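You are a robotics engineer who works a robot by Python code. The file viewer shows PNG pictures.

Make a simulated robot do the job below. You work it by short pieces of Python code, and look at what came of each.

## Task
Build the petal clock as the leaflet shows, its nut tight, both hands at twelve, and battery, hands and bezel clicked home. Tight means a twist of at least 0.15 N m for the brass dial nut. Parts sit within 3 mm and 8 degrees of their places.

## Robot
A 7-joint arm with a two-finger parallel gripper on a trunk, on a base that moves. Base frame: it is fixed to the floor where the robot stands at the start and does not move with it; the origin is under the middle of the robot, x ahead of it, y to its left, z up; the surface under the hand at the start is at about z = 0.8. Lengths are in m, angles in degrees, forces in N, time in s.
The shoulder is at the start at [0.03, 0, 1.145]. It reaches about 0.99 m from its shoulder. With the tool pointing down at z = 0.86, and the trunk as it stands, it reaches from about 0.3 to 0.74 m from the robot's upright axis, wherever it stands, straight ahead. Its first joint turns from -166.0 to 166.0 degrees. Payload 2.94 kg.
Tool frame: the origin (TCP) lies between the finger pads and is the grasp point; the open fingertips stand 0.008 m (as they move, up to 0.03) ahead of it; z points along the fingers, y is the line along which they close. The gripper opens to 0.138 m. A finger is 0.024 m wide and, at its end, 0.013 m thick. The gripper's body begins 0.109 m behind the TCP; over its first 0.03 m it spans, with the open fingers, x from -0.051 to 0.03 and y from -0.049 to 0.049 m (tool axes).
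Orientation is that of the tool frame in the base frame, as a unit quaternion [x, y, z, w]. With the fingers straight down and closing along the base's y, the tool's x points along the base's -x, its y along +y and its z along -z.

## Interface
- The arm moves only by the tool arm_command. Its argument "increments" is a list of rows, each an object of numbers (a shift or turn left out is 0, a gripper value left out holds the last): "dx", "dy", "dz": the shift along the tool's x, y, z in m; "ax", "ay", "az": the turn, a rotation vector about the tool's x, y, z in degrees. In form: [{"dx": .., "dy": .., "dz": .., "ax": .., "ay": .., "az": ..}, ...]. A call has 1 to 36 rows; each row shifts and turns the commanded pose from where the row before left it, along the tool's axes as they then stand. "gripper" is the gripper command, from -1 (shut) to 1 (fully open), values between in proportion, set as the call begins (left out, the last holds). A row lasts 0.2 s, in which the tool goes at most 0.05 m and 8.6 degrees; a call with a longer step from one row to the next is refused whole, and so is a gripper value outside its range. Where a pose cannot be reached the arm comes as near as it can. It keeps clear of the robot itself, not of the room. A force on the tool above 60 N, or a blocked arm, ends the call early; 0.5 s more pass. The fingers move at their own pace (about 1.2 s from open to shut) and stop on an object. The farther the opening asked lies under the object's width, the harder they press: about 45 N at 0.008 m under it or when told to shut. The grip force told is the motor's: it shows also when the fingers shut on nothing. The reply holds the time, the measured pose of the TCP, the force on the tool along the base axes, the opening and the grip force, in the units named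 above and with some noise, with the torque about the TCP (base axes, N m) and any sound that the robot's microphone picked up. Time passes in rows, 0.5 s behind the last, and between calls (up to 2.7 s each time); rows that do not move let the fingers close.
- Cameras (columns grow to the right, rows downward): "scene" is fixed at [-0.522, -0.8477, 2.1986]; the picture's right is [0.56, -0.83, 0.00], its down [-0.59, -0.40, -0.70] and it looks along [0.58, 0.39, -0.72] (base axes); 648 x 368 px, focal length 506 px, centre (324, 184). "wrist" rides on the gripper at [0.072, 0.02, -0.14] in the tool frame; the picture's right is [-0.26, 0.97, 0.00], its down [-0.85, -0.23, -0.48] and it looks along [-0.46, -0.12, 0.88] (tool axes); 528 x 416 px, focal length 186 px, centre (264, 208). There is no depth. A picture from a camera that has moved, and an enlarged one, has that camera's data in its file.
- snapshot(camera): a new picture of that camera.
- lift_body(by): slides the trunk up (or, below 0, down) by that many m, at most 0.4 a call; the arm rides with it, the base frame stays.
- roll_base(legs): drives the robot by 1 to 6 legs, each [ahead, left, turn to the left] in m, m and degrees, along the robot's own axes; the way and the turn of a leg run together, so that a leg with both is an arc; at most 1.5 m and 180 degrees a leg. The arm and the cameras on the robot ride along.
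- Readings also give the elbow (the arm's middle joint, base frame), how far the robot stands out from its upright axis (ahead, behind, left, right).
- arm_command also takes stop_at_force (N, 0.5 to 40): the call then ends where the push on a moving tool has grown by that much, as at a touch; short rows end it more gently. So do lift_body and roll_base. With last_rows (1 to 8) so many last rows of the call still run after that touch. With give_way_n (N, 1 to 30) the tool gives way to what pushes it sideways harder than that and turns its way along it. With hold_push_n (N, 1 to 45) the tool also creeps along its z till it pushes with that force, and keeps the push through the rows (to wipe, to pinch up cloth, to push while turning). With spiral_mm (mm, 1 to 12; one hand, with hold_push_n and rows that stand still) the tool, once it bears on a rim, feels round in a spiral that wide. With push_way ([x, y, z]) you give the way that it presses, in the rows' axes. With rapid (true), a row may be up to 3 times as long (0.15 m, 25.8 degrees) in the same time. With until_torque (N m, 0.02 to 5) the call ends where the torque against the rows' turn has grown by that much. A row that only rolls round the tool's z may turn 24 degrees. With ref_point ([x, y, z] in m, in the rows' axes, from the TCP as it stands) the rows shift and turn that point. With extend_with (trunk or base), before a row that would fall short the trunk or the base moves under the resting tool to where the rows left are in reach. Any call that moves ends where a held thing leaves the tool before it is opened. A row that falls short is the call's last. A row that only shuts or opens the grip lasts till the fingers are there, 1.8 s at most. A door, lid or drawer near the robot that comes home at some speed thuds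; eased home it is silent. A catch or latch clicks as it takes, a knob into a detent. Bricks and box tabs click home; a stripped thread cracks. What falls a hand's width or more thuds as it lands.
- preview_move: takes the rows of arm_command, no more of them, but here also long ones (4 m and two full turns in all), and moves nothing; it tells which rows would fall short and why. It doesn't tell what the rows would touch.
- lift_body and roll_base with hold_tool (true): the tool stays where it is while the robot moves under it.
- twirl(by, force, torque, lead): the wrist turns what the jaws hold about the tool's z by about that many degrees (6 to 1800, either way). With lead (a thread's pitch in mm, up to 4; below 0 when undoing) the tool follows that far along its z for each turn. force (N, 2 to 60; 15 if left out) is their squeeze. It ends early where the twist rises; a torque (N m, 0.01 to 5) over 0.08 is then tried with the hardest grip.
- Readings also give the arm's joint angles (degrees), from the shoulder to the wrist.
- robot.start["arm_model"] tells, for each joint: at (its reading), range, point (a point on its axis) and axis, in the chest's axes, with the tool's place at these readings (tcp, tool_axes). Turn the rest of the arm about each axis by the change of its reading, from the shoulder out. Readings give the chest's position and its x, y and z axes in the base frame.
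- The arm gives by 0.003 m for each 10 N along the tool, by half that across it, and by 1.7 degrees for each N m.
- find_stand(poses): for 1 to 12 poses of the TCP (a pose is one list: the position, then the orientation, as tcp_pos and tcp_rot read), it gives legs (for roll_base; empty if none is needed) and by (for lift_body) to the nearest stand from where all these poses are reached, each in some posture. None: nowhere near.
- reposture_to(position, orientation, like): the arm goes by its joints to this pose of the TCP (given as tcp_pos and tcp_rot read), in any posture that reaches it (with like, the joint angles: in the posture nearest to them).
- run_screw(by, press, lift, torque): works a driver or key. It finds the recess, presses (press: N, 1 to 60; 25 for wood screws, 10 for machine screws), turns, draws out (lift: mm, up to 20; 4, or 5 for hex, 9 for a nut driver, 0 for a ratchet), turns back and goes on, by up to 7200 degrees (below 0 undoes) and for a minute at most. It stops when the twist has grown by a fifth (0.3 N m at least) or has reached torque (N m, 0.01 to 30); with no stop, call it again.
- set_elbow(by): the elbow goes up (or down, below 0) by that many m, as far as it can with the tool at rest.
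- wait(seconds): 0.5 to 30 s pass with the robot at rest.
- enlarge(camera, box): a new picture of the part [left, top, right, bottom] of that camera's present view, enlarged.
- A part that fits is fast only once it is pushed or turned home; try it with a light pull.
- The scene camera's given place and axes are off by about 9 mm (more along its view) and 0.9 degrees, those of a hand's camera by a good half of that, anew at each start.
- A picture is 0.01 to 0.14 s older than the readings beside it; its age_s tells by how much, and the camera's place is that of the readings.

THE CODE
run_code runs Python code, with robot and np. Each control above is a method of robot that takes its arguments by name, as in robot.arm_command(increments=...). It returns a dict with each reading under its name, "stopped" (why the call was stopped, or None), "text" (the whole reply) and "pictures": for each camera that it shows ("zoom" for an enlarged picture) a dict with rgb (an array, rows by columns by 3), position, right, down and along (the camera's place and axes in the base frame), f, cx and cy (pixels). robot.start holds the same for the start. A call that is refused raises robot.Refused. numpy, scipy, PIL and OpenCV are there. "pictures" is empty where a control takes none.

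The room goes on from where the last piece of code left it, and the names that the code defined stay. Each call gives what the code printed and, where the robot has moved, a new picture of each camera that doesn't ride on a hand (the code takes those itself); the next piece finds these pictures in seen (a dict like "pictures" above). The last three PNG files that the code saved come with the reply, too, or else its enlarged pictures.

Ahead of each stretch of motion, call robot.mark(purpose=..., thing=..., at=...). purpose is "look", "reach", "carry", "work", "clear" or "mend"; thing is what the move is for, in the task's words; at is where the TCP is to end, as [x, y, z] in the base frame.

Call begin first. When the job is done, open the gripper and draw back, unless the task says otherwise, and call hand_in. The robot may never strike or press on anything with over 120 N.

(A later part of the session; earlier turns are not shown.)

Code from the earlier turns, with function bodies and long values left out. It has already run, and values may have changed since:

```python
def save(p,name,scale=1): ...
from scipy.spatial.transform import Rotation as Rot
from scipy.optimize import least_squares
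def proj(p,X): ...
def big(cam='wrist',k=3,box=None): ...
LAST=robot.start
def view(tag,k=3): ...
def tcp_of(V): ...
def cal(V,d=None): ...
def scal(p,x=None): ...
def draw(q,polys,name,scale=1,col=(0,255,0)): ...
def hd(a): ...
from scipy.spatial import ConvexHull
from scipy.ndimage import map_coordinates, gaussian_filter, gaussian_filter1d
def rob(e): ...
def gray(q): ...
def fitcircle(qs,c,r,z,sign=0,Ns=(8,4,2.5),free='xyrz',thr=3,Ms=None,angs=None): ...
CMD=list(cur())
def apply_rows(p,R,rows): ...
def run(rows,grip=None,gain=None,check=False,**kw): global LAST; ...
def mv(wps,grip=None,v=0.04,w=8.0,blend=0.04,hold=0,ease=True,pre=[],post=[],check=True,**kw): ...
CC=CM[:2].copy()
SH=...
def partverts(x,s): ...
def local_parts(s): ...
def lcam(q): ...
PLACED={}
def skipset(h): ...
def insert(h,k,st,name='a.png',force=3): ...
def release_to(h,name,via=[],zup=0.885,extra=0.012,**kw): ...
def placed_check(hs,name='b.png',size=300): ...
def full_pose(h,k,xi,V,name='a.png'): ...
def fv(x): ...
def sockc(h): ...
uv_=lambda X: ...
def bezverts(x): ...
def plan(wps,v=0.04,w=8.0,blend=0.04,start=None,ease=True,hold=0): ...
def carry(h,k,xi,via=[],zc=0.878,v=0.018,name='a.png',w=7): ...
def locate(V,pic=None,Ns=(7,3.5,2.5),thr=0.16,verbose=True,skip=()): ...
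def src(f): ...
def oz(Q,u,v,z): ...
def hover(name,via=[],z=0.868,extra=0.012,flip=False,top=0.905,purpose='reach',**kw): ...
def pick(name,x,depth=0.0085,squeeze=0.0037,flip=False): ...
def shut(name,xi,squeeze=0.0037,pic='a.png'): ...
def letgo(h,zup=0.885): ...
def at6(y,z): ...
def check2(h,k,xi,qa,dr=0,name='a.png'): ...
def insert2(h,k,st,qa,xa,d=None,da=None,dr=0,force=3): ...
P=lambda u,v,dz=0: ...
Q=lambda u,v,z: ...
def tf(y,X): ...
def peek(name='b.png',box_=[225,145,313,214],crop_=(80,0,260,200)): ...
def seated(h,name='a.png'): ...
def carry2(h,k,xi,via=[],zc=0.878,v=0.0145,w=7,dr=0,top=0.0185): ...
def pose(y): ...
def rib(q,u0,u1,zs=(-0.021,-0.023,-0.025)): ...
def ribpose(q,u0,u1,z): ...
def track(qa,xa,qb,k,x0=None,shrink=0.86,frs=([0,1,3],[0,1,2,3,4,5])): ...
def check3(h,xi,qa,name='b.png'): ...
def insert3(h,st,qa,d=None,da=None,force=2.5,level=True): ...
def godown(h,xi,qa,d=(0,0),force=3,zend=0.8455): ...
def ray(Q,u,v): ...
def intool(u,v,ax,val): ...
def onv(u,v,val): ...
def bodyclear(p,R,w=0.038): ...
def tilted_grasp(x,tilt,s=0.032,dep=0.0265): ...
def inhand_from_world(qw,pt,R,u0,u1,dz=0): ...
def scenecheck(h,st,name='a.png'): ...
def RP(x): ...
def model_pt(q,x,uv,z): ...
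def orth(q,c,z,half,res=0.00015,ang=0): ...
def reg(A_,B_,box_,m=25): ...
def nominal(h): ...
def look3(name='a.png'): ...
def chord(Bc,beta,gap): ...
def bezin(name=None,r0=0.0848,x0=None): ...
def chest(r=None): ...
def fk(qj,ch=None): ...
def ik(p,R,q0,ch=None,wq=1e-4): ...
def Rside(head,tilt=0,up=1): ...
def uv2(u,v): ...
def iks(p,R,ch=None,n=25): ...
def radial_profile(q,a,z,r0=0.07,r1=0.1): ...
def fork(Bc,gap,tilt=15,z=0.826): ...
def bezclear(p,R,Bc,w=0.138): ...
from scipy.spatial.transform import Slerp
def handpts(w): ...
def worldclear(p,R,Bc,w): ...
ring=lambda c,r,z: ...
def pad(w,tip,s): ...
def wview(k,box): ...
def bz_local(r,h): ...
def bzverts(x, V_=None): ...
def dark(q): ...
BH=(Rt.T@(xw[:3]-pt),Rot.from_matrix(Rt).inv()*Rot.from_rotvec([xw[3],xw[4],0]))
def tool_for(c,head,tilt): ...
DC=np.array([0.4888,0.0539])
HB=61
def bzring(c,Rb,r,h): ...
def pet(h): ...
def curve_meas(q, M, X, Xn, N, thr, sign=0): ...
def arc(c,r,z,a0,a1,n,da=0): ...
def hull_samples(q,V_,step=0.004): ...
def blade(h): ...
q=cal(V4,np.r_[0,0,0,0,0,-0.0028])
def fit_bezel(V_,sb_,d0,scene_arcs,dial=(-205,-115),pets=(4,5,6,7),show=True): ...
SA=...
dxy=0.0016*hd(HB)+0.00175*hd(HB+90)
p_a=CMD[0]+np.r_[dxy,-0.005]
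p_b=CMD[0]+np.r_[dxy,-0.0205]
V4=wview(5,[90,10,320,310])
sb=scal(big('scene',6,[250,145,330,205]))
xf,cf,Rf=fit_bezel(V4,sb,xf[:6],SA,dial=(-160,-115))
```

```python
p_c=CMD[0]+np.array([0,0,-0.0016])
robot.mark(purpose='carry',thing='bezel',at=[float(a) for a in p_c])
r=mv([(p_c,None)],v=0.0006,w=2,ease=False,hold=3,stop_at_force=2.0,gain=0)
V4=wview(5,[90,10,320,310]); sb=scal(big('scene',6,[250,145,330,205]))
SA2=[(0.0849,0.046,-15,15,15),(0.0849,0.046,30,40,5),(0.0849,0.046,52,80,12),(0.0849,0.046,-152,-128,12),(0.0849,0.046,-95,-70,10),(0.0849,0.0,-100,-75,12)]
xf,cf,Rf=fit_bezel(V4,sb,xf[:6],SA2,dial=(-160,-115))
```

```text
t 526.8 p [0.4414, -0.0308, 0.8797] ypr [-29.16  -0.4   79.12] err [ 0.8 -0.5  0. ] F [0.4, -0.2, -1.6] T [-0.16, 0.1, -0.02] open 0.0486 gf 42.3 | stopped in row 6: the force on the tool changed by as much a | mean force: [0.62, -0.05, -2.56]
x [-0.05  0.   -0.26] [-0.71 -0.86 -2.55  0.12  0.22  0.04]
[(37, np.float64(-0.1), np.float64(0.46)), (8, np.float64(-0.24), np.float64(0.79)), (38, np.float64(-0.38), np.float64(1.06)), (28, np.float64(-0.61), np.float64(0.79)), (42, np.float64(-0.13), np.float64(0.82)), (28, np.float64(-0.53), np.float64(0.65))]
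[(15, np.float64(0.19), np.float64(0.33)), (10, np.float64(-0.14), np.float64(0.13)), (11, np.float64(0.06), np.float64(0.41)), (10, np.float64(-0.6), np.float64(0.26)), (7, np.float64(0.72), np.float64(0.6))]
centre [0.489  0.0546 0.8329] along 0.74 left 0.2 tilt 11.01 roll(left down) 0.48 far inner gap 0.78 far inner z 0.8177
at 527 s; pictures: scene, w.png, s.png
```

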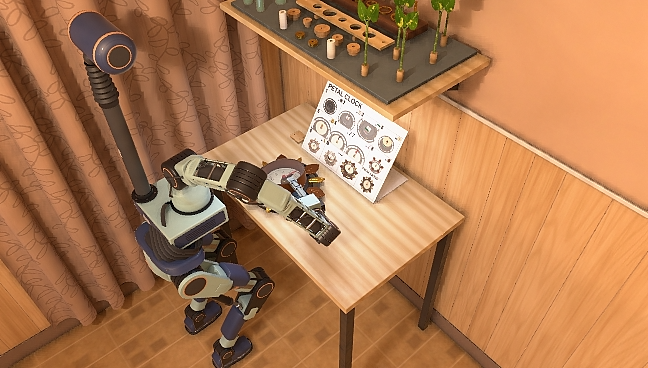

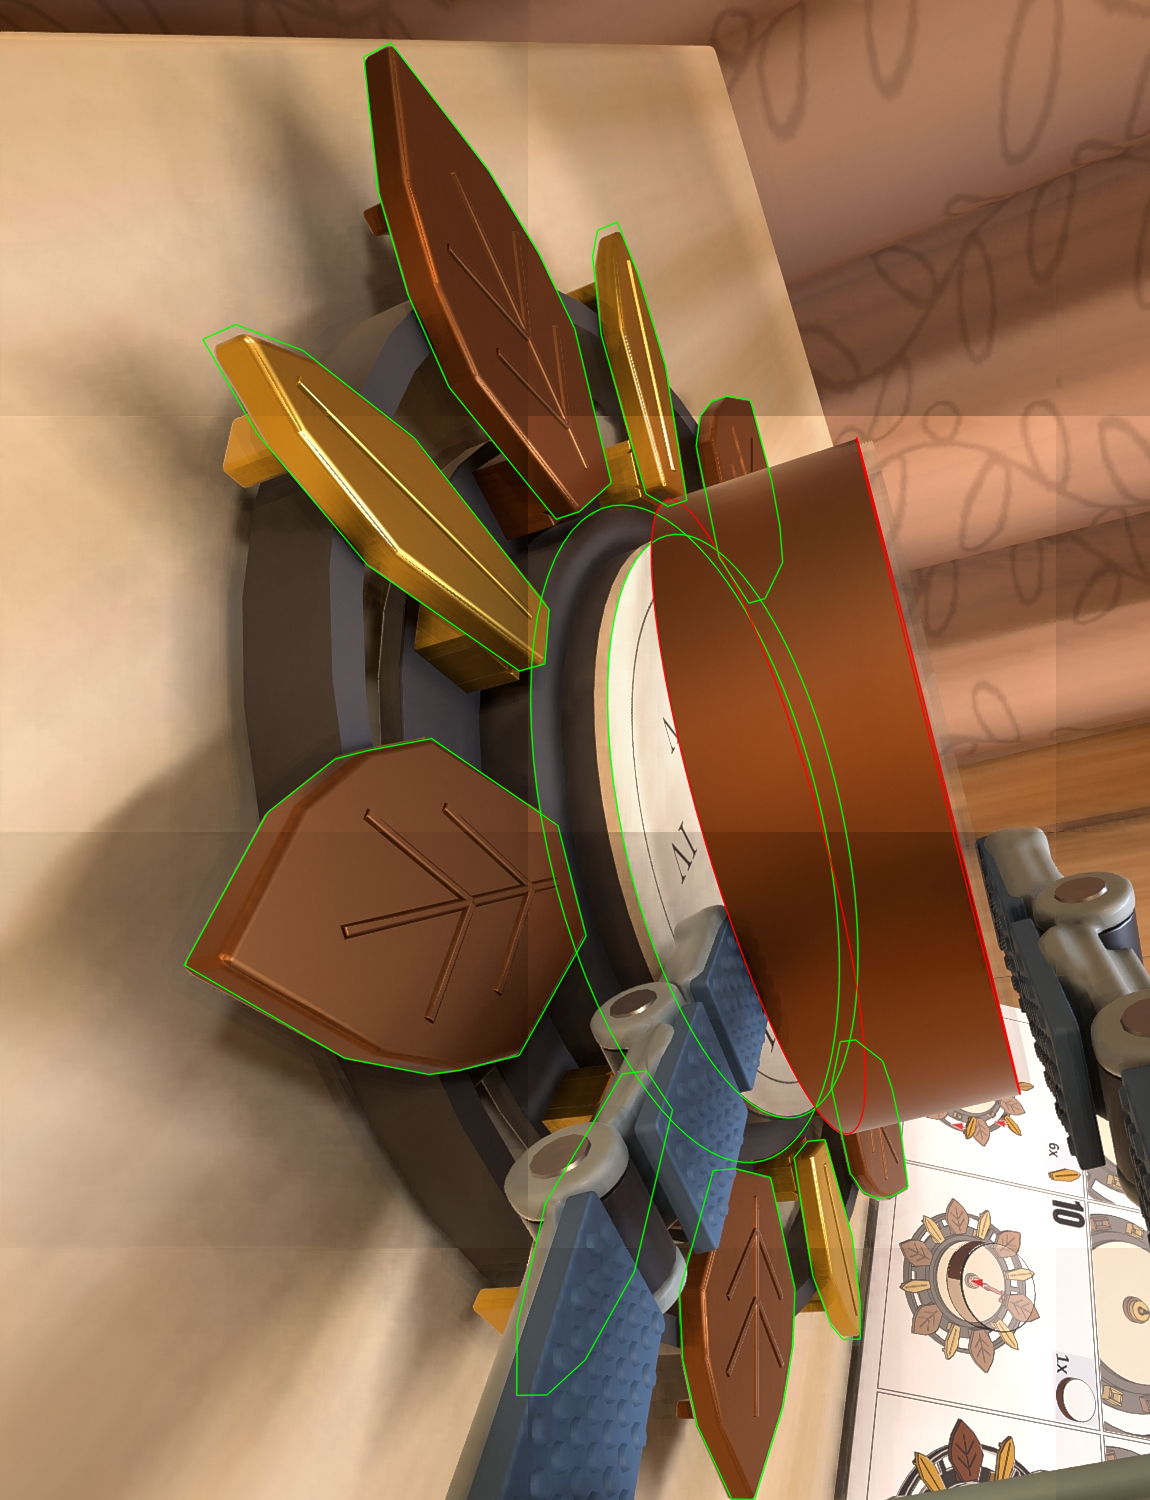

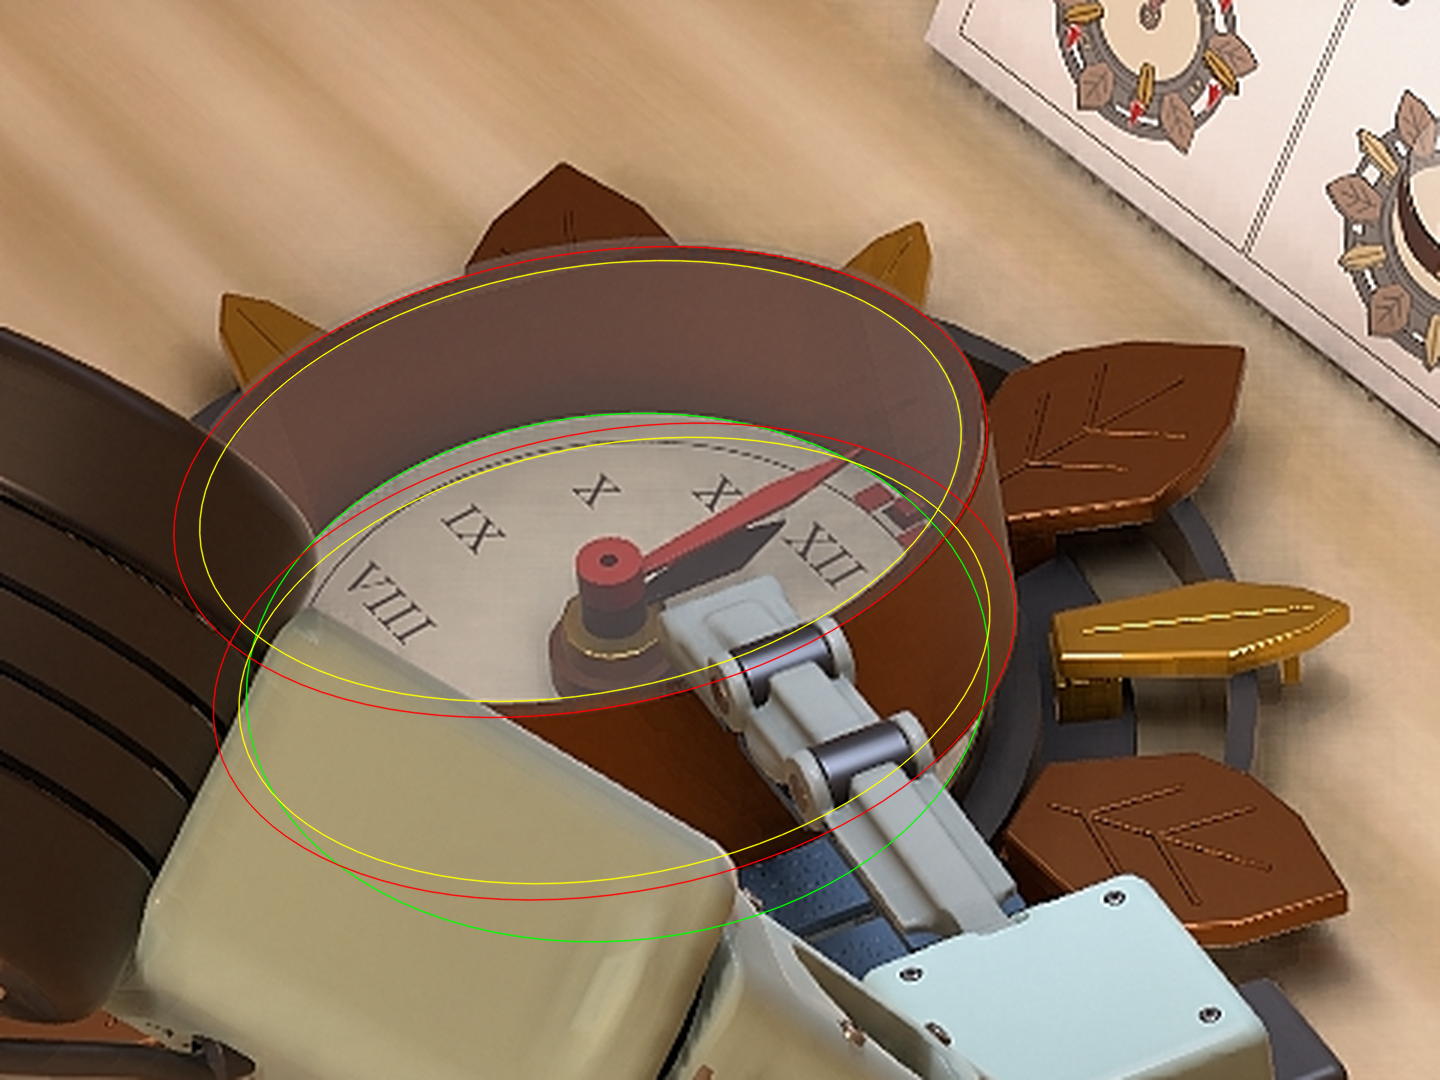

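```python
print(CMD[0])
robot.mark(purpose='clear',thing='bezel',at=[float(a) for a in CMD[0]-0.08*np.r_[hd(HB),0]+[0,0,0.02]])
r=run([{}]*2,grip=0.0545,gain=0)
V4=wview(5,[90,10,320,310]); sb=scal(big('scene',6,[250,145,330,205]))
L=[(bzring(cf,Rf,0.0849,0),(255,0,0)),(bzring(cf,Rf,0.0849,0.046),(255,0,0)),ring(DC,0.078,0.8284)]
draw(cal(V4,xf[:6]),L,'w.png',1); draw(sb,L,'s.png',3)
```

```text
[ 0.4406 -0.0303  0.8797]
t 527.5 p [0.4416, -0.0306, 0.8797] ypr [-29.16  -0.4   79.12] err [ 1.  -0.3  0. ] F [-0.3, 0.2, -1.7] T [0.0, 0.02, 0.0] open 0.0543 gf 0.9 |  | mean force: [0.51, 0.16, -1.67]
at 528 s; pictures: scene, w.png, s.png
```

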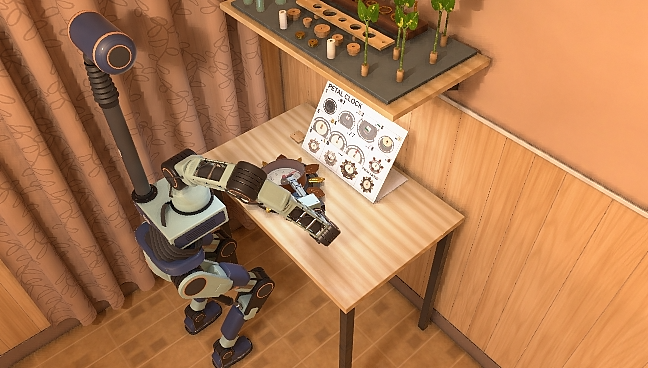

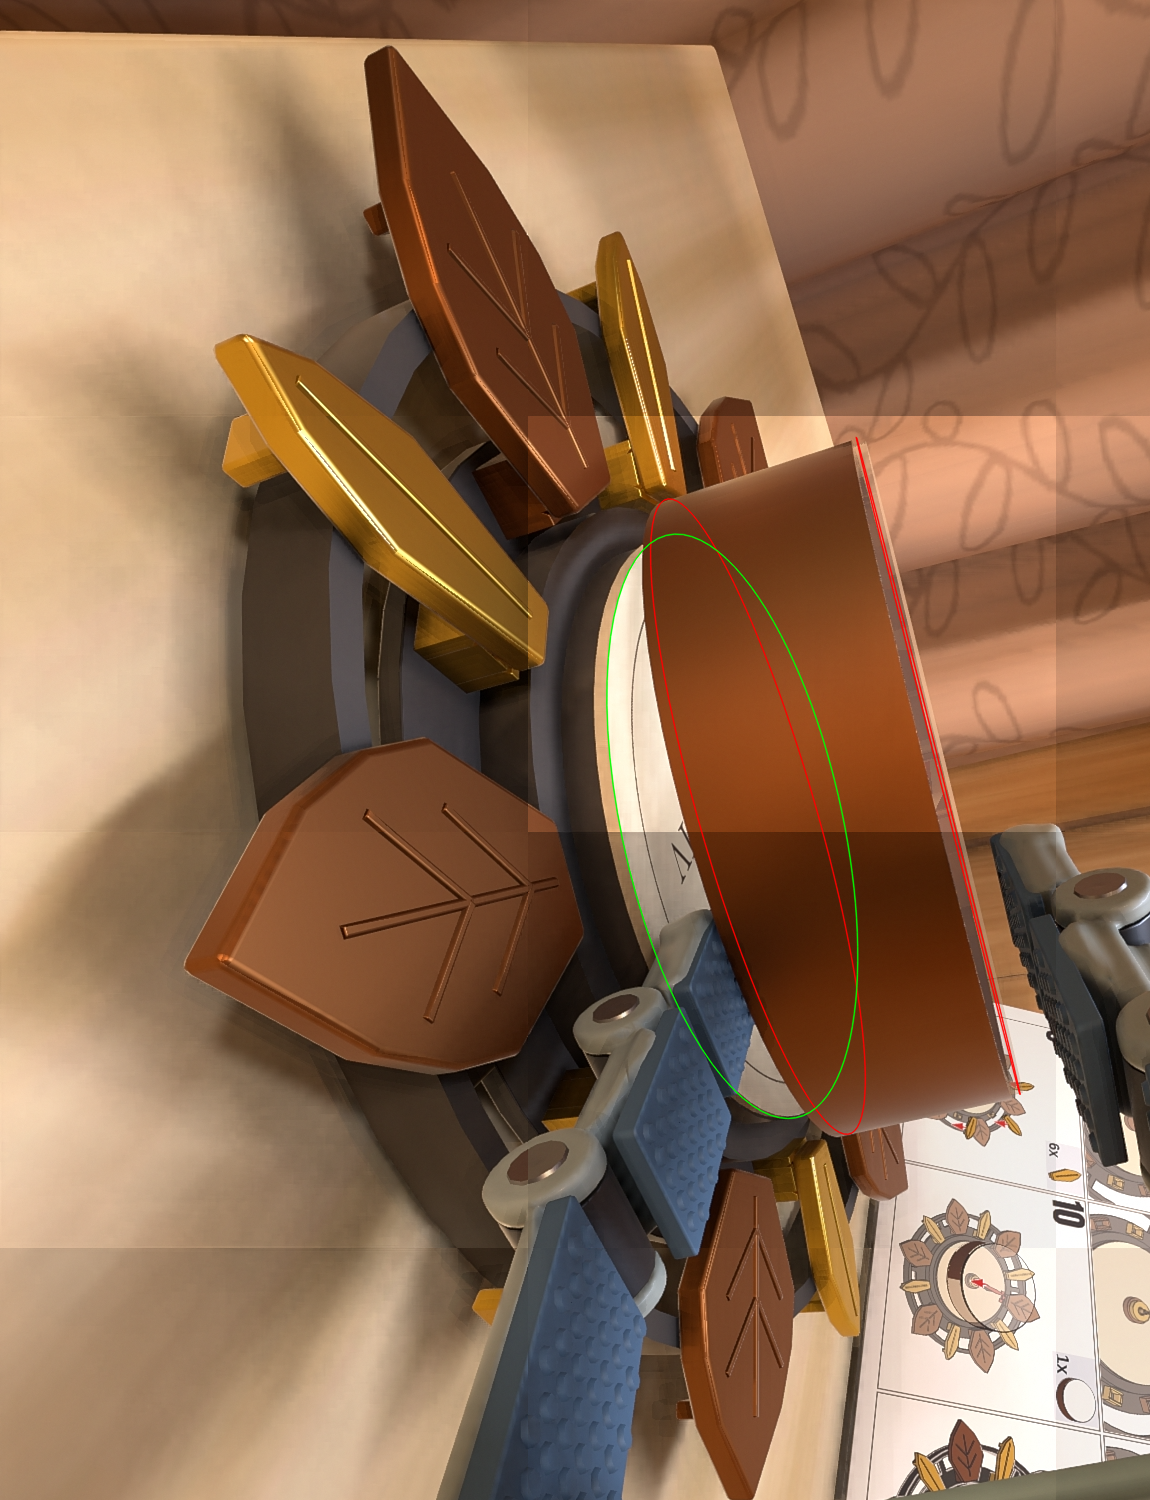

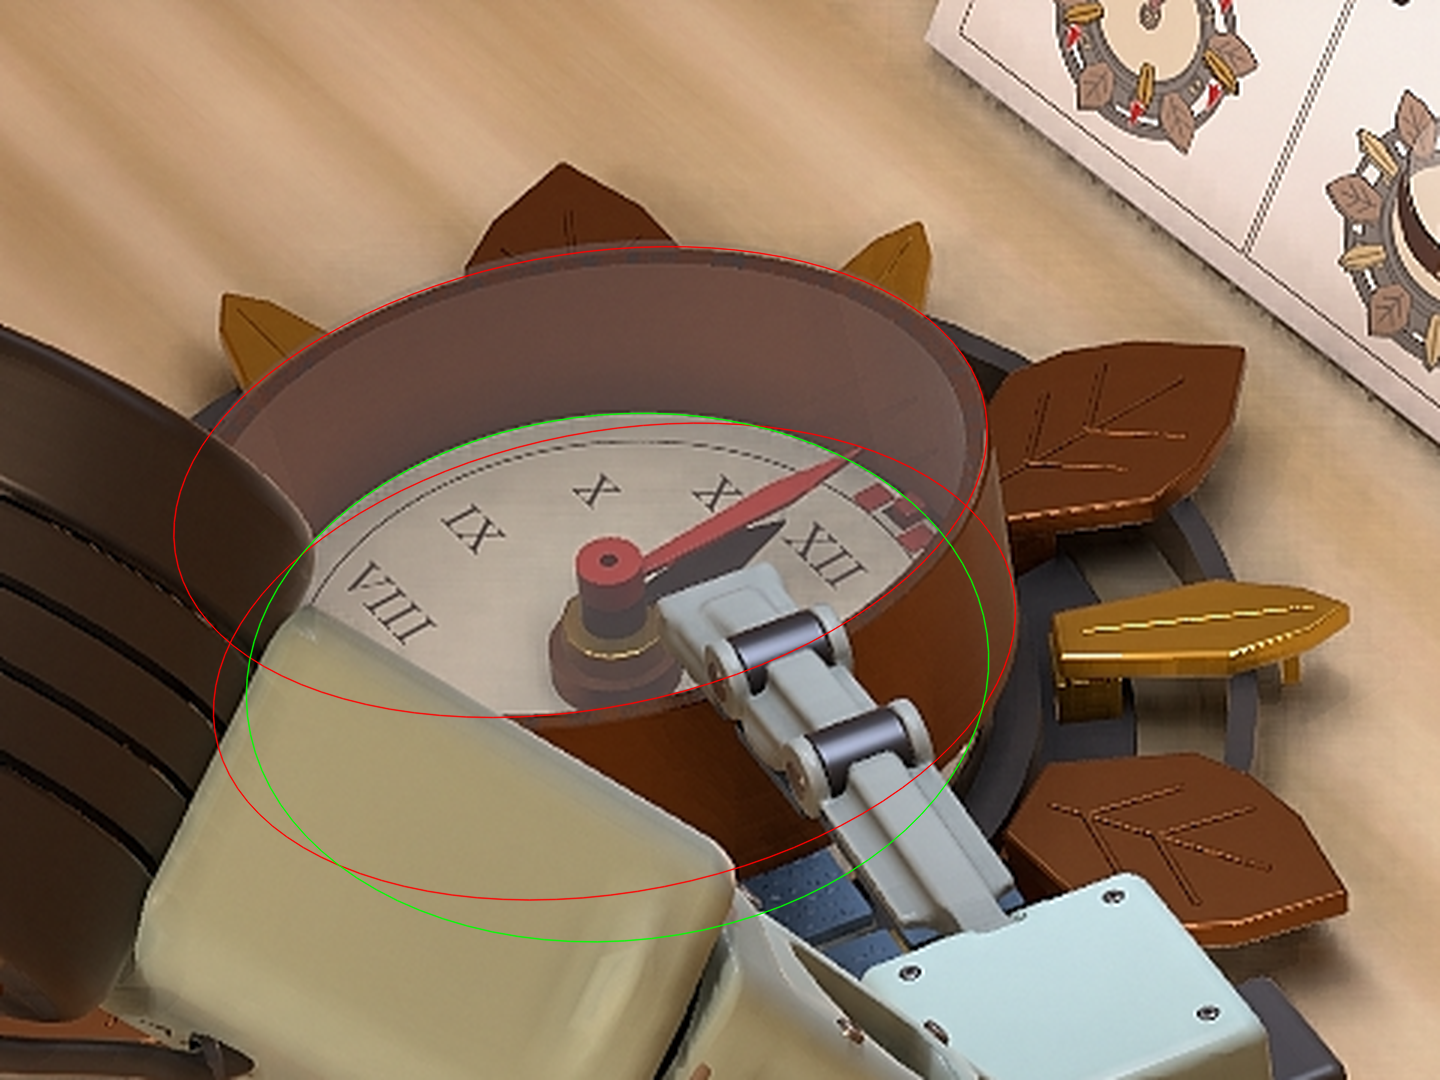

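```python
rows=[dict(dz=-0.014),dict(dz=-0.02),dict(dz=-0.018,dy=0.004),dict(dz=-0.010,dy=0.009),dict(dz=-0.003,dy=0.006)]
pe,_=apply_rows(*CMD,rows)
robot.mark(purpose='clear',thing='bezel',at=[float(a) for a in pe])
r=run(rows,check=True,gain=0)
V4=wview(5,[90,10,320,310]); sb=scal(big('scene',6,[250,145,330,205]))
L=[(ring(CC,0.0849,0.8177),(255,0,0)),(ring(CC,0.0849,0.8637),(255,0,0))]
draw(cal(V4,xf[:6]),L+[pet(h) for h in (2,3,4,5,6)],'w.png',1); draw(sb,L,'s.png',3)
```

```text
t 529.0 p [0.4125, -0.0822, 0.9102] ypr [-29.16  -0.4   79.12] err [ 1.   0.6 -0.8] F [-1.4, -1.4, -0.8] T [-0.01, -0.01, -0.03] open 0.0543 gf 0.0 |  |
at 529 s; pictures: scene, w.png, s.png
```

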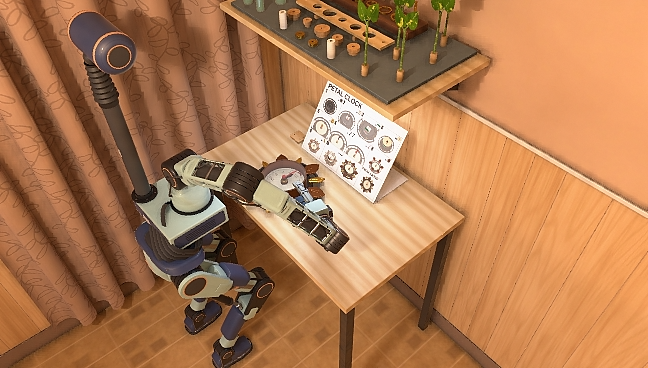

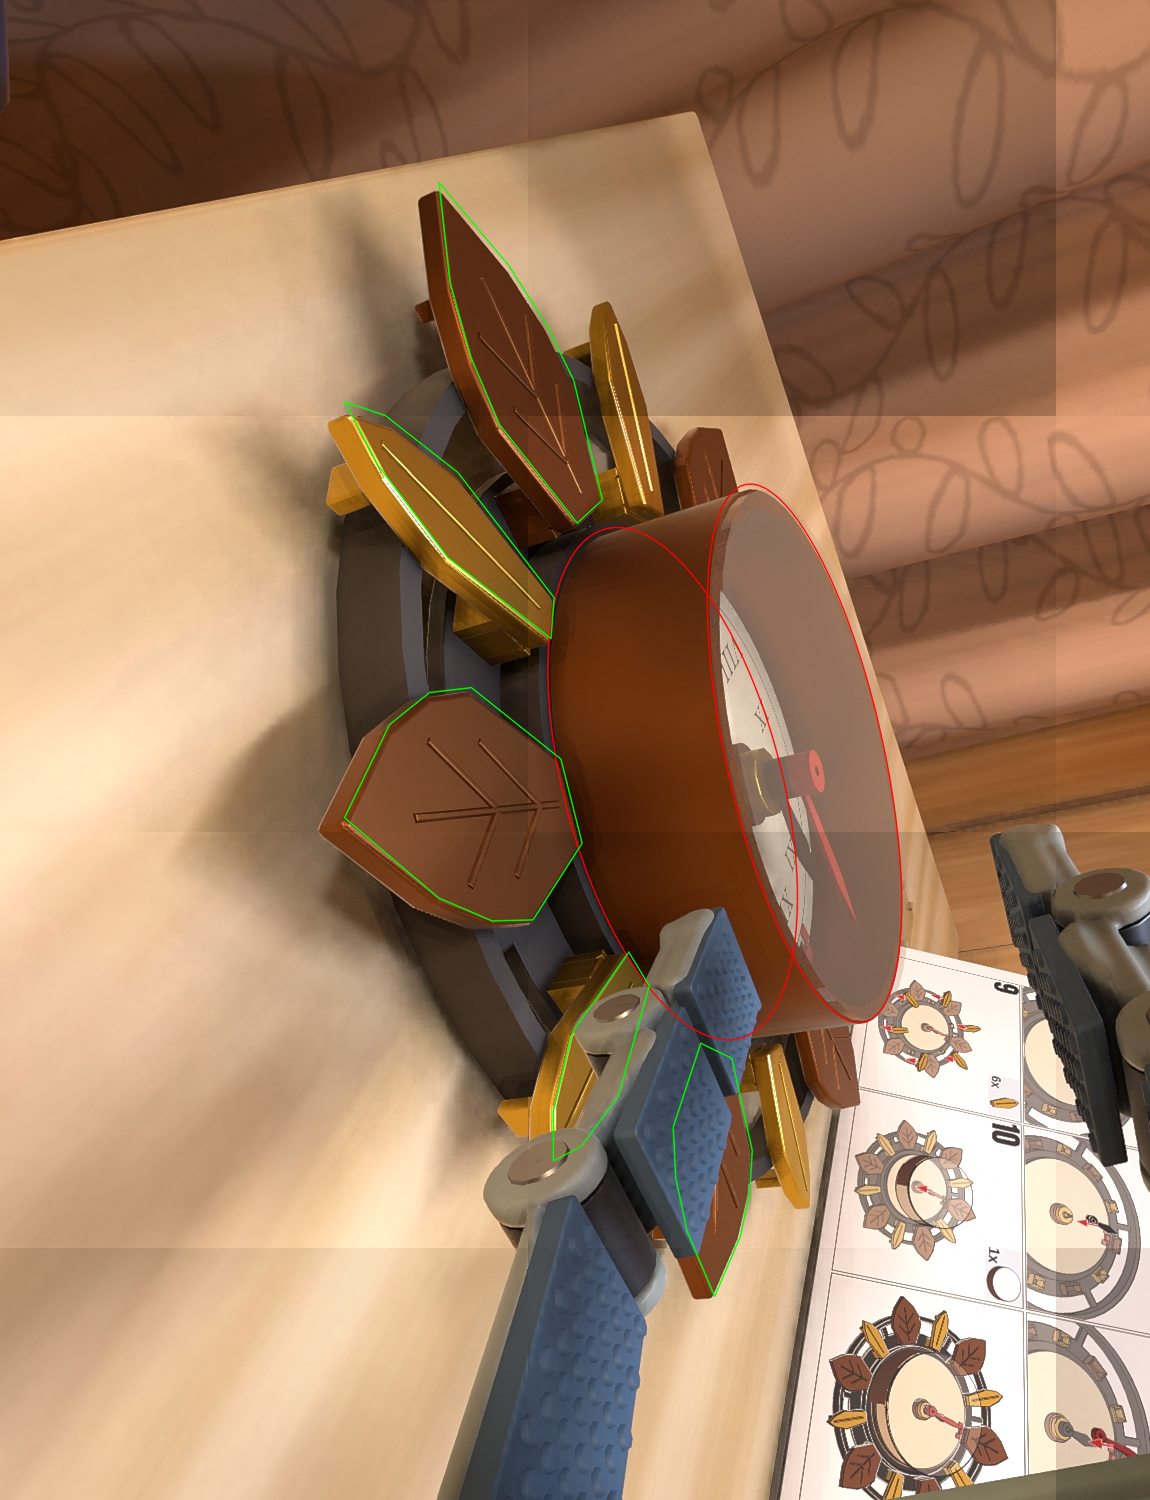

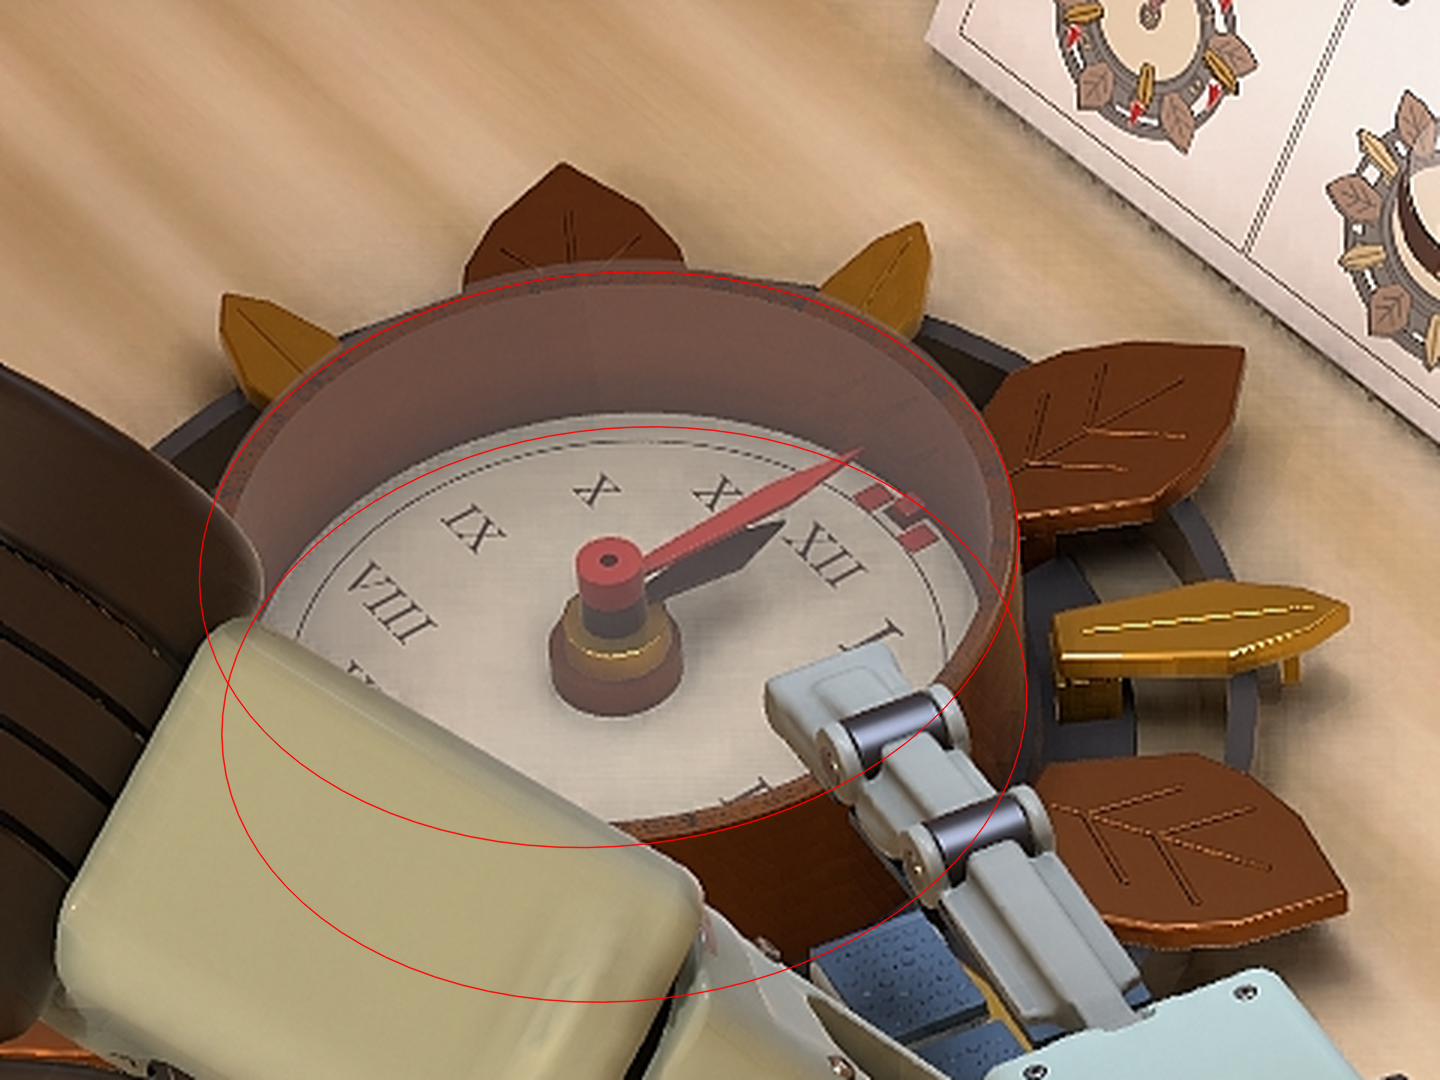

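```python
print(LAST['text'])
x,n,e=fitcircle([sb],CC+0.001*hd(61),0.0849,0.8637,free='xy',Ns=(4,3),angs=np.r_[np.arange(-150,-128,2),np.arange(-95,16,3),np.arange(52,80,3)]); print(x,n,e,(x[:2]-CC)*1000)
q0=np.array(LAST['joint angles'],float)
for head in (61,40,20,0,-20):
    Rv=Rside(head,90); pV=np.r_[CC,0.93]
    rows=plan([(np.r_[CC-0.085*hd(61),0.975],Slerp([0,1],Rot.concatenate([CMD[1],Rv]))(0.5)),(pV,Rv)],v=0.03,w=7,blend=0.05,start=tuple(CMD))
    qj=q0.copy(); p,R=CMD; tot=0; worst=0; cl=1e9
    for rw in rows:
        p,R=apply_rows(p,R,[rw]); qn,e=ik(p,R,qj); tot+=np.abs(qn-qj); qj=qn; worst=max(worst,e); cl=min(cl,min(bodyclear(p,R,0.138).values()))
    print(head,len(rows),qj.round(0),tot.round(0),round(worst,4),cl,np.round(fk(qj)[2][3],3),robot.preview_move(increments=rows)['text'])
save(sb,'s.png',1)
```

```text
t: 529.0
tcp_pos: [0.4125, -0.0822, 0.9102]
tcp_rot: [0.192, 0.747, 0.616, 0.163]
ft_force: [-1.4, -1.4, -0.8]
torque: [-0.01, -0.01, -0.03]
opening: 0.0543
gripper_force: 0.0
joint angles: [86.7, 59.4, 29.1, 89.6, 25.6, 97.2, -52.8]
elbow: [0.1478, -0.1007, 1.2062]
joints allow a turn about the tool's z of: [250.0, -180.0]
trunk travel left (down, up): [-0.269, 0.185]
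robot x, y, heading: [0.1571, 0.2293, -13.6]
stands out: [0.339, 0.283, 0.283, 0.548]
chest position: [0.1598, 0.2298, 1.0489]
chest axes: [[0.9712, -0.2384, -0.0001], [0.2384, 0.9712, 0.0], [0.0001, -0.0001, 1.0]]
[0.4915 0.0556 0.0849 0.8637] [49] 0.543 [2.2939 2.3041]
61 13 [ 57.   5.  43. 127.  -5.  49.   4.] [30. 55. 14. 38. 30. 48. 57.] 0.0 190 [0.23  0.177 1.405] every row is in reach
40 14 [ 56.   5.  42. 127.  -4.  49.  25.] [31. 57. 13. 38. 33. 48. 78.] 0.0 165 [0.23  0.177 1.405] every row is in reach
20 15 [ 55.   5.  41. 127.  -4.  49.  45.] [31. 59. 13. 39. 39. 49. 98.] 0.0 148 [0.23  0.177 1.405] every row is in reach
0 16 [ 56.   5.  42. 127.  -5.  49.  65.] [ 31.  62.  16.  42.  47.  51. 118.] 0.0 140 [0.23  0.177 1.405] every row is in reach
-20 17 [ 58.   5.  44. 127.  -5.  49.  85.] [ 31.  67.  20.  46.  56.  54. 138.] 0.0 140 [0.23  0.176 1.405] every row is in reach
at 529 s; pictures: scene, s.png
```

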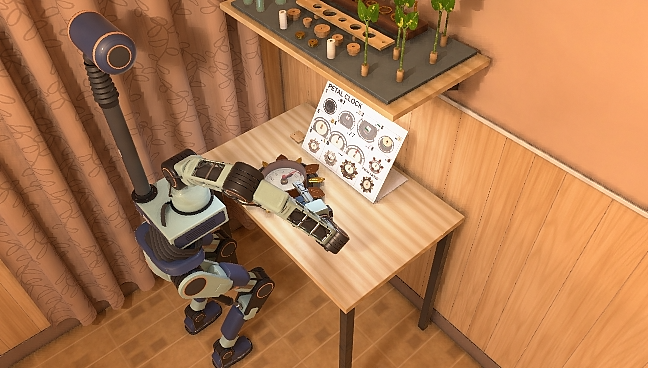

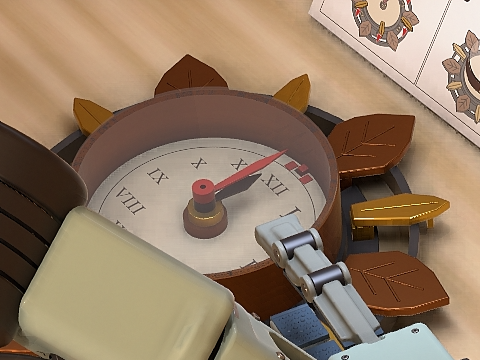

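```python
Rv=Rside(61,90); pV=np.r_[CC,0.892]
Rmid=Slerp([0,1],Rot.concatenate([CMD[1],Rv]))
wps=[(CMD[0]+[0.002,0.004,0.045],Rmid(0.2)),(np.r_[CC-0.03*hd(61),0.95],Rmid(0.85)),(np.r_[CC,0.915],Rv),(pV,Rv)]
rows=plan(wps,v=0.025,w=7,blend=0.04,start=tuple(CMD)); print(len(rows))
poses=[tuple(CMD)]
for rw in rows: poses.append(apply_rows(*poses[-1],[rw]))
def hp(w):
    tip=np.interp(w,[0,0.05,0.07,0.1,0.138],[0.028,0.031,0.029,0.022,0.008]); X=handpts(w); X[:24,2]+=tip-(0.008 if w>0.12 else 0.031); return X
for tt in np.arange(0,0.2*len(rows)+0.3,0.2):
    s=np.clip((tt-0.26)/0.2,0,len(rows)); i=min(int(s),len(rows)-1); f=s-i
    p=poses[i][0]*(1-f)+poses[i+1][0]*f; R=Slerp([0,1],Rot.concatenate([poses[i][1],poses[i+1][1]]))(f); w=min(0.138,0.0543+0.125*tt)
    X=R.apply(hp(w))+p-[0,0,0.003]; rr=np.linalg.norm(X[:,:2]-CC,axis=1)
    print(round(tt,1),round(w,3),'bezel',round(np.hypot(np.maximum(0,rr-0.086),np.maximum(0,X[:,2]-0.867)).min()*1000),'petals',round(np.hypot(np.maximum(0,rr-0.166),np.maximum(0,X[:,2]-0.824)).min()*1000))
save(sb,'s.png',1)
```

```text
15
0.0 0.054 bezel 47 petals 35
0.2 0.079 bezel 52 petals 24
0.4 0.104 bezel 63 petals 22
0.6 0.129 bezel 79 petals 29
0.8 0.138 bezel 83 petals 43
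1.0 0.138 bezel 82 petals 52
1.2 0.138 bezel 79 petals 58
1.4 0.138 bezel 73 petals 63
1.6 0.138 bezel 66 petals 69
1.8 0.138 bezel 61 petals 75
2.0 0.138 bezel 57 petals 82
2.2 0.138 bezel 56 petals 88
2.4 0.138 bezel 56 petals 93
2.6 0.138 bezel 49 petals 90
2.8 0.138 bezel 39 petals 82
3.0 0.138 bezel 25 petals 68
3.2 0.138 bezel 16 petals 59
at 529 s; pictures: s.png
```

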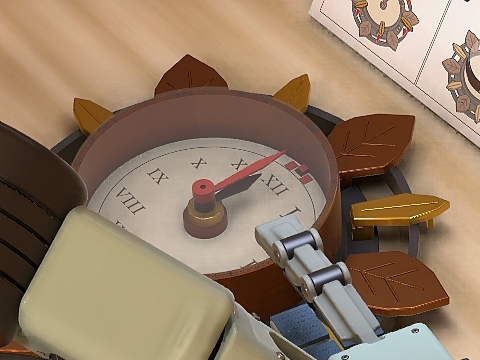

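```python
robot.mark(purpose='reach',thing='bezel',at=[float(a) for a in pV])
r=run(rows,grip=0.138,check=True)
V=view('bz_press',3); sb=scal(big('scene',6,[250,135,330,215]))
L=[(ring(CC,0.0849,0.8177),(255,0,0)),(ring(CC,0.0849,0.8637),(255,0,0))]
draw(cal(V),L+[pet(h) for h in PLACED],'w.png',1); draw(sb,L,'s.png',2.5)
```

```text
t 532.3 p [0.4904, 0.0525, 0.8933] ypr [-29.18  -0.02   0.36] err [ 1.2 -0.8  1.3] F [-0.1, -0.1, 0.1] T [0.02, 0.03, 0.05] open 0.138 gf 0.0 |  |
at 532 s; pictures: scene, w.png, s.png
```

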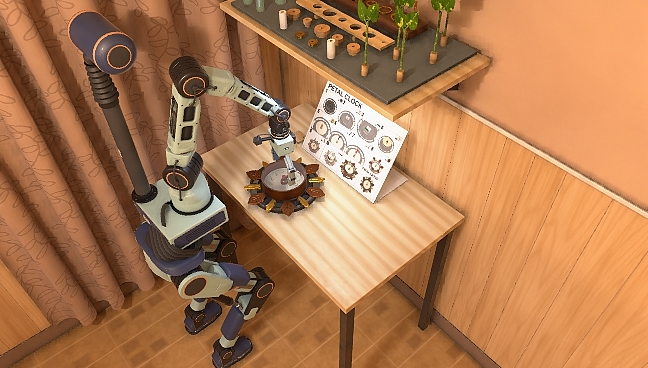

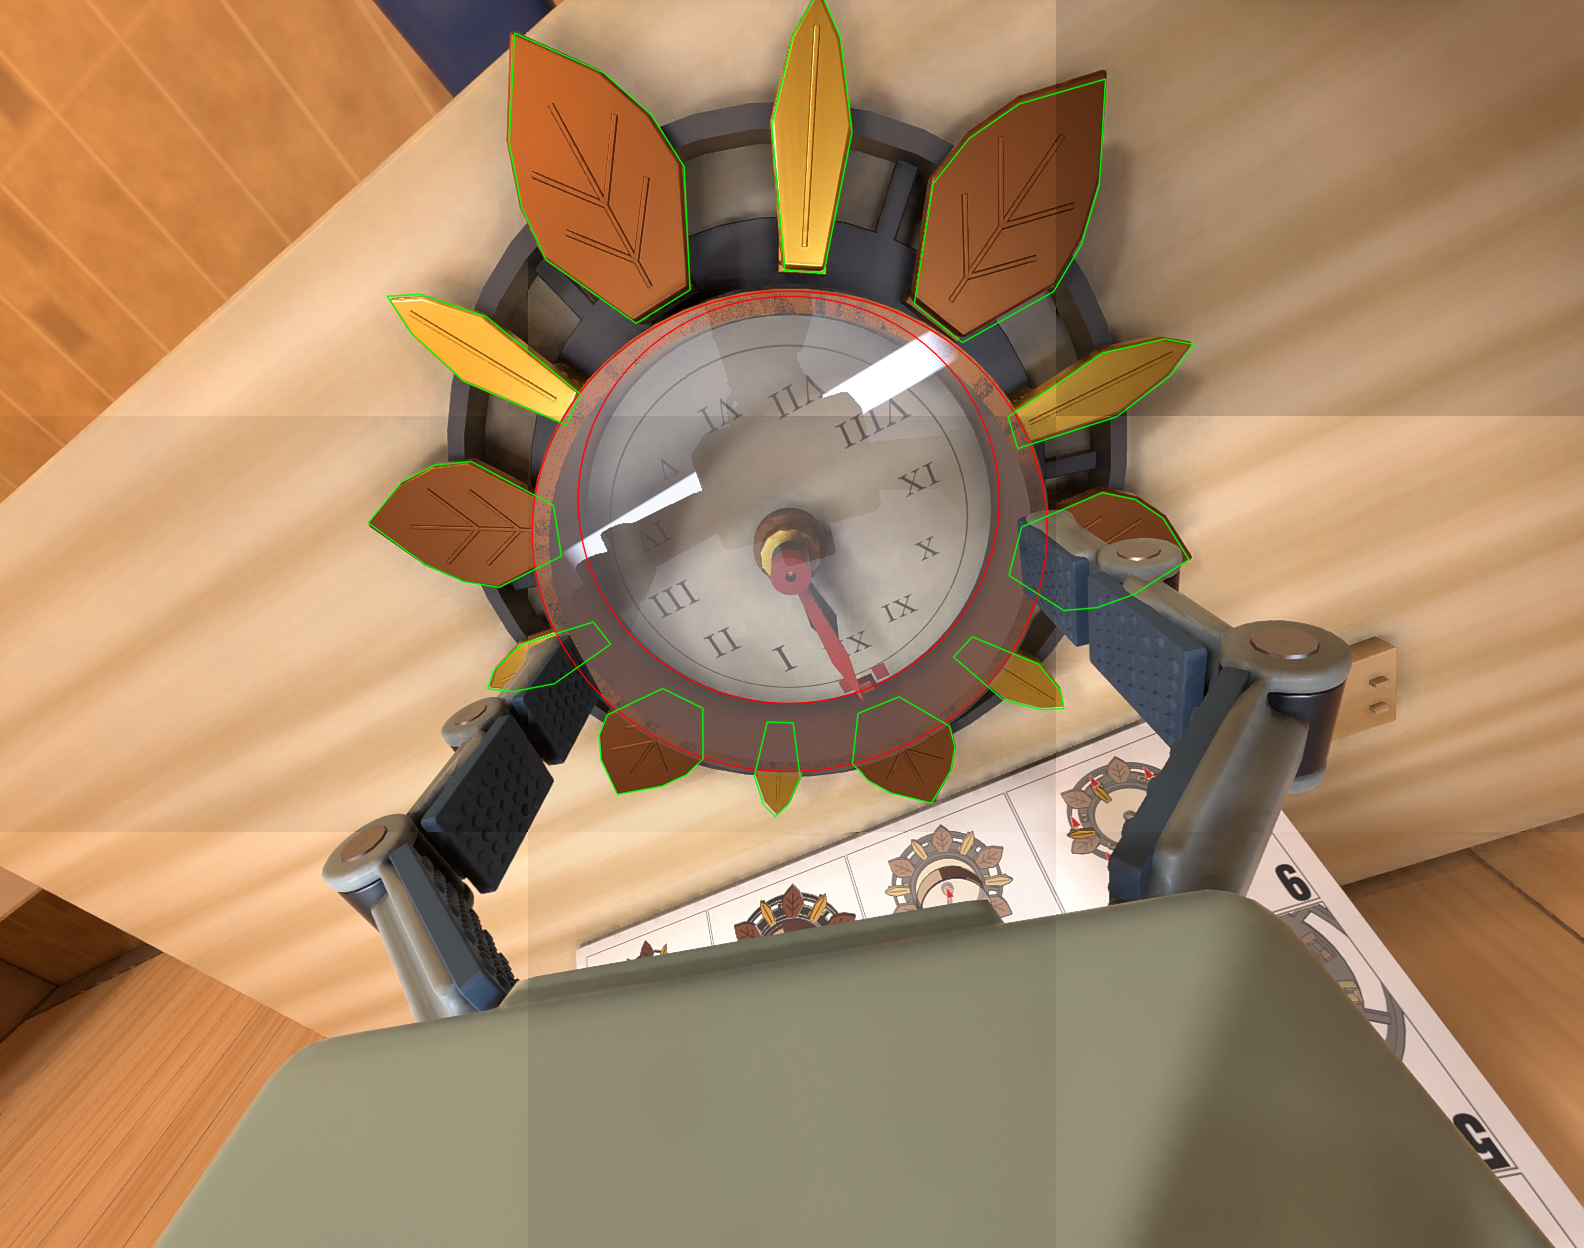

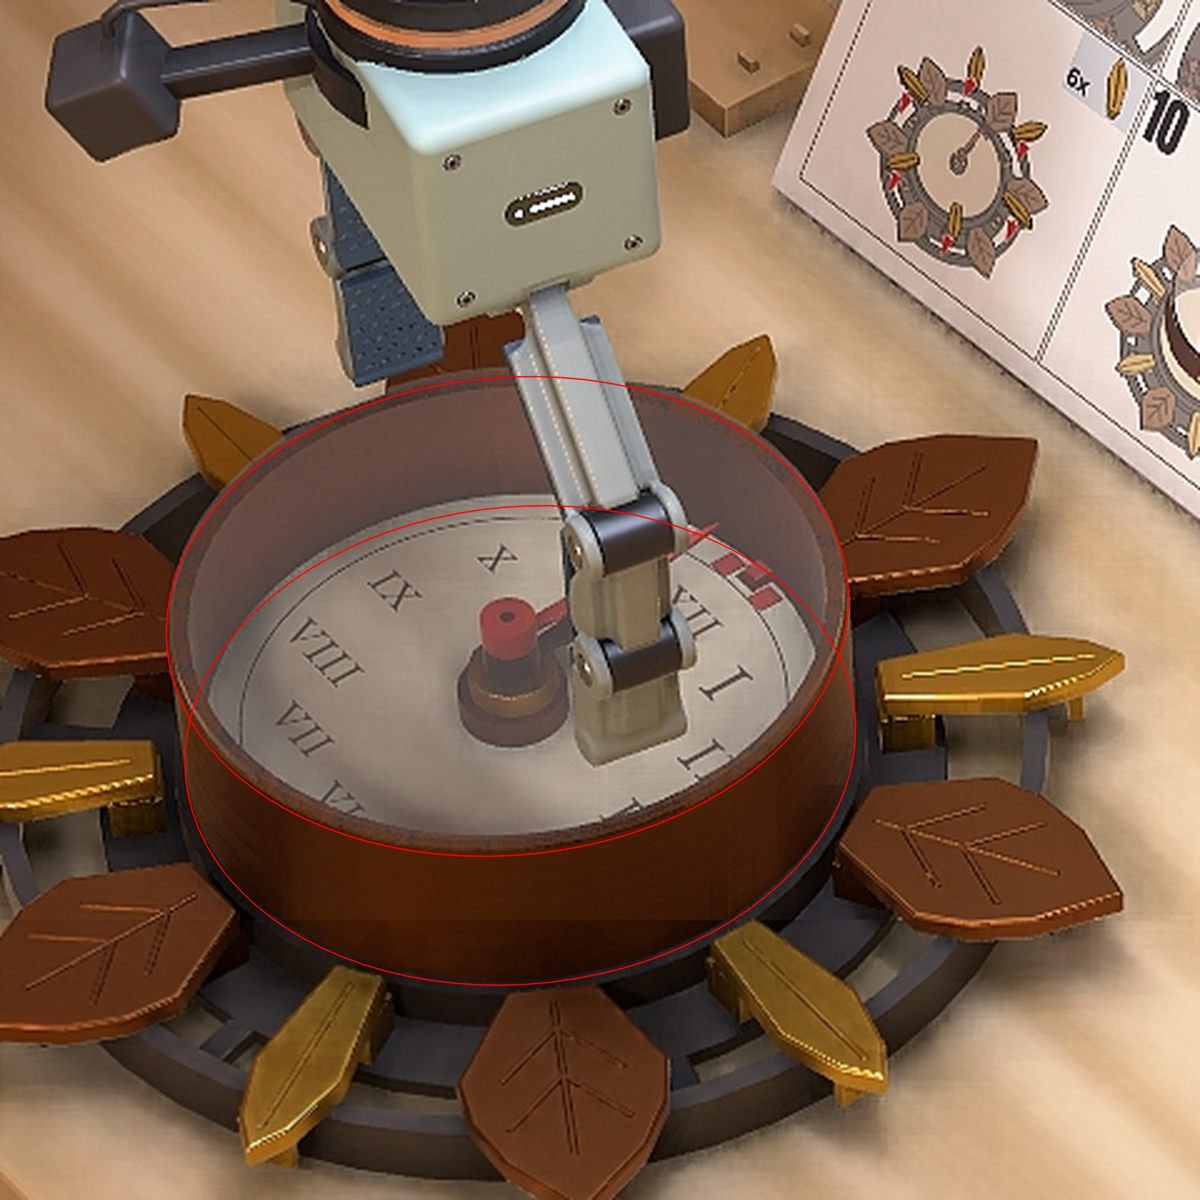

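```python
pP=np.r_[CC-[0.0008,-0.0005],0.864]
robot.mark(purpose='work',thing='bezel',at=[float(a) for a in np.r_[CC,0.874]])
rows=plan([(np.r_[pP[:2],0.880],Rv)],v=0.005,w=2,start=tuple(CMD),ease=False)
rows+=plan([(pP,Rv)],v=0.0016,w=2,start=apply_rows(*CMD,rows),ease=False)
r=run(rows,stop_at_force=18,gain=0); print(r['text'])
sb=scal(big('scene',6,[250,135,330,215])); draw(sb,L,'s.png',2.5)
```

```text
t 535.0 p [0.4906, 0.054, 0.8775] ypr [-29.18  -0.11   0.03] err [2.2 0.2 1.4] F [0.3, 0.7, 3.4] T [0.09, -0.06, -0.08] open 0.138 gf 1.1 | stopped in row 11: the force on the tool changed by as much  | heard: snap
t: 535.0
tcp_pos: [0.4906, 0.054, 0.8775]
tcp_rot: [0.252, 0.968, 0.0, 0.001]
ft_force: [0.3, 0.7, 3.4]
torque: [0.09, -0.06, -0.08]
opening: 0.138
gripper_force: 1.1
joint angles: [50.1, 12.0, 37.1, 130.8, -11.2, 40.0, 10.5]
elbow: [0.2532, 0.1409, 1.3961]
joints allow a turn about the tool's z of: [170.0, -230.0]
trunk travel left (down, up): [-0.269, 0.184]
robot x, y, heading: [0.1572, 0.2293, -13.6]
stands out: [0.415, 0.283, 0.283, 0.283]
chest position: [0.1597, 0.2299, 1.0487]
chest axes: [[0.9712, -0.2383, 0.0001], [0.2383, 0.9712, 0.0], [-0.0001, 0.0001, 1.0]]
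heard: snap
stopped in row 11: the force on the tool changed by as much as was asked; the commanded pose now lies on the row's line, as far along as the tool got
at 535 s; pictures: scene, s.png
```

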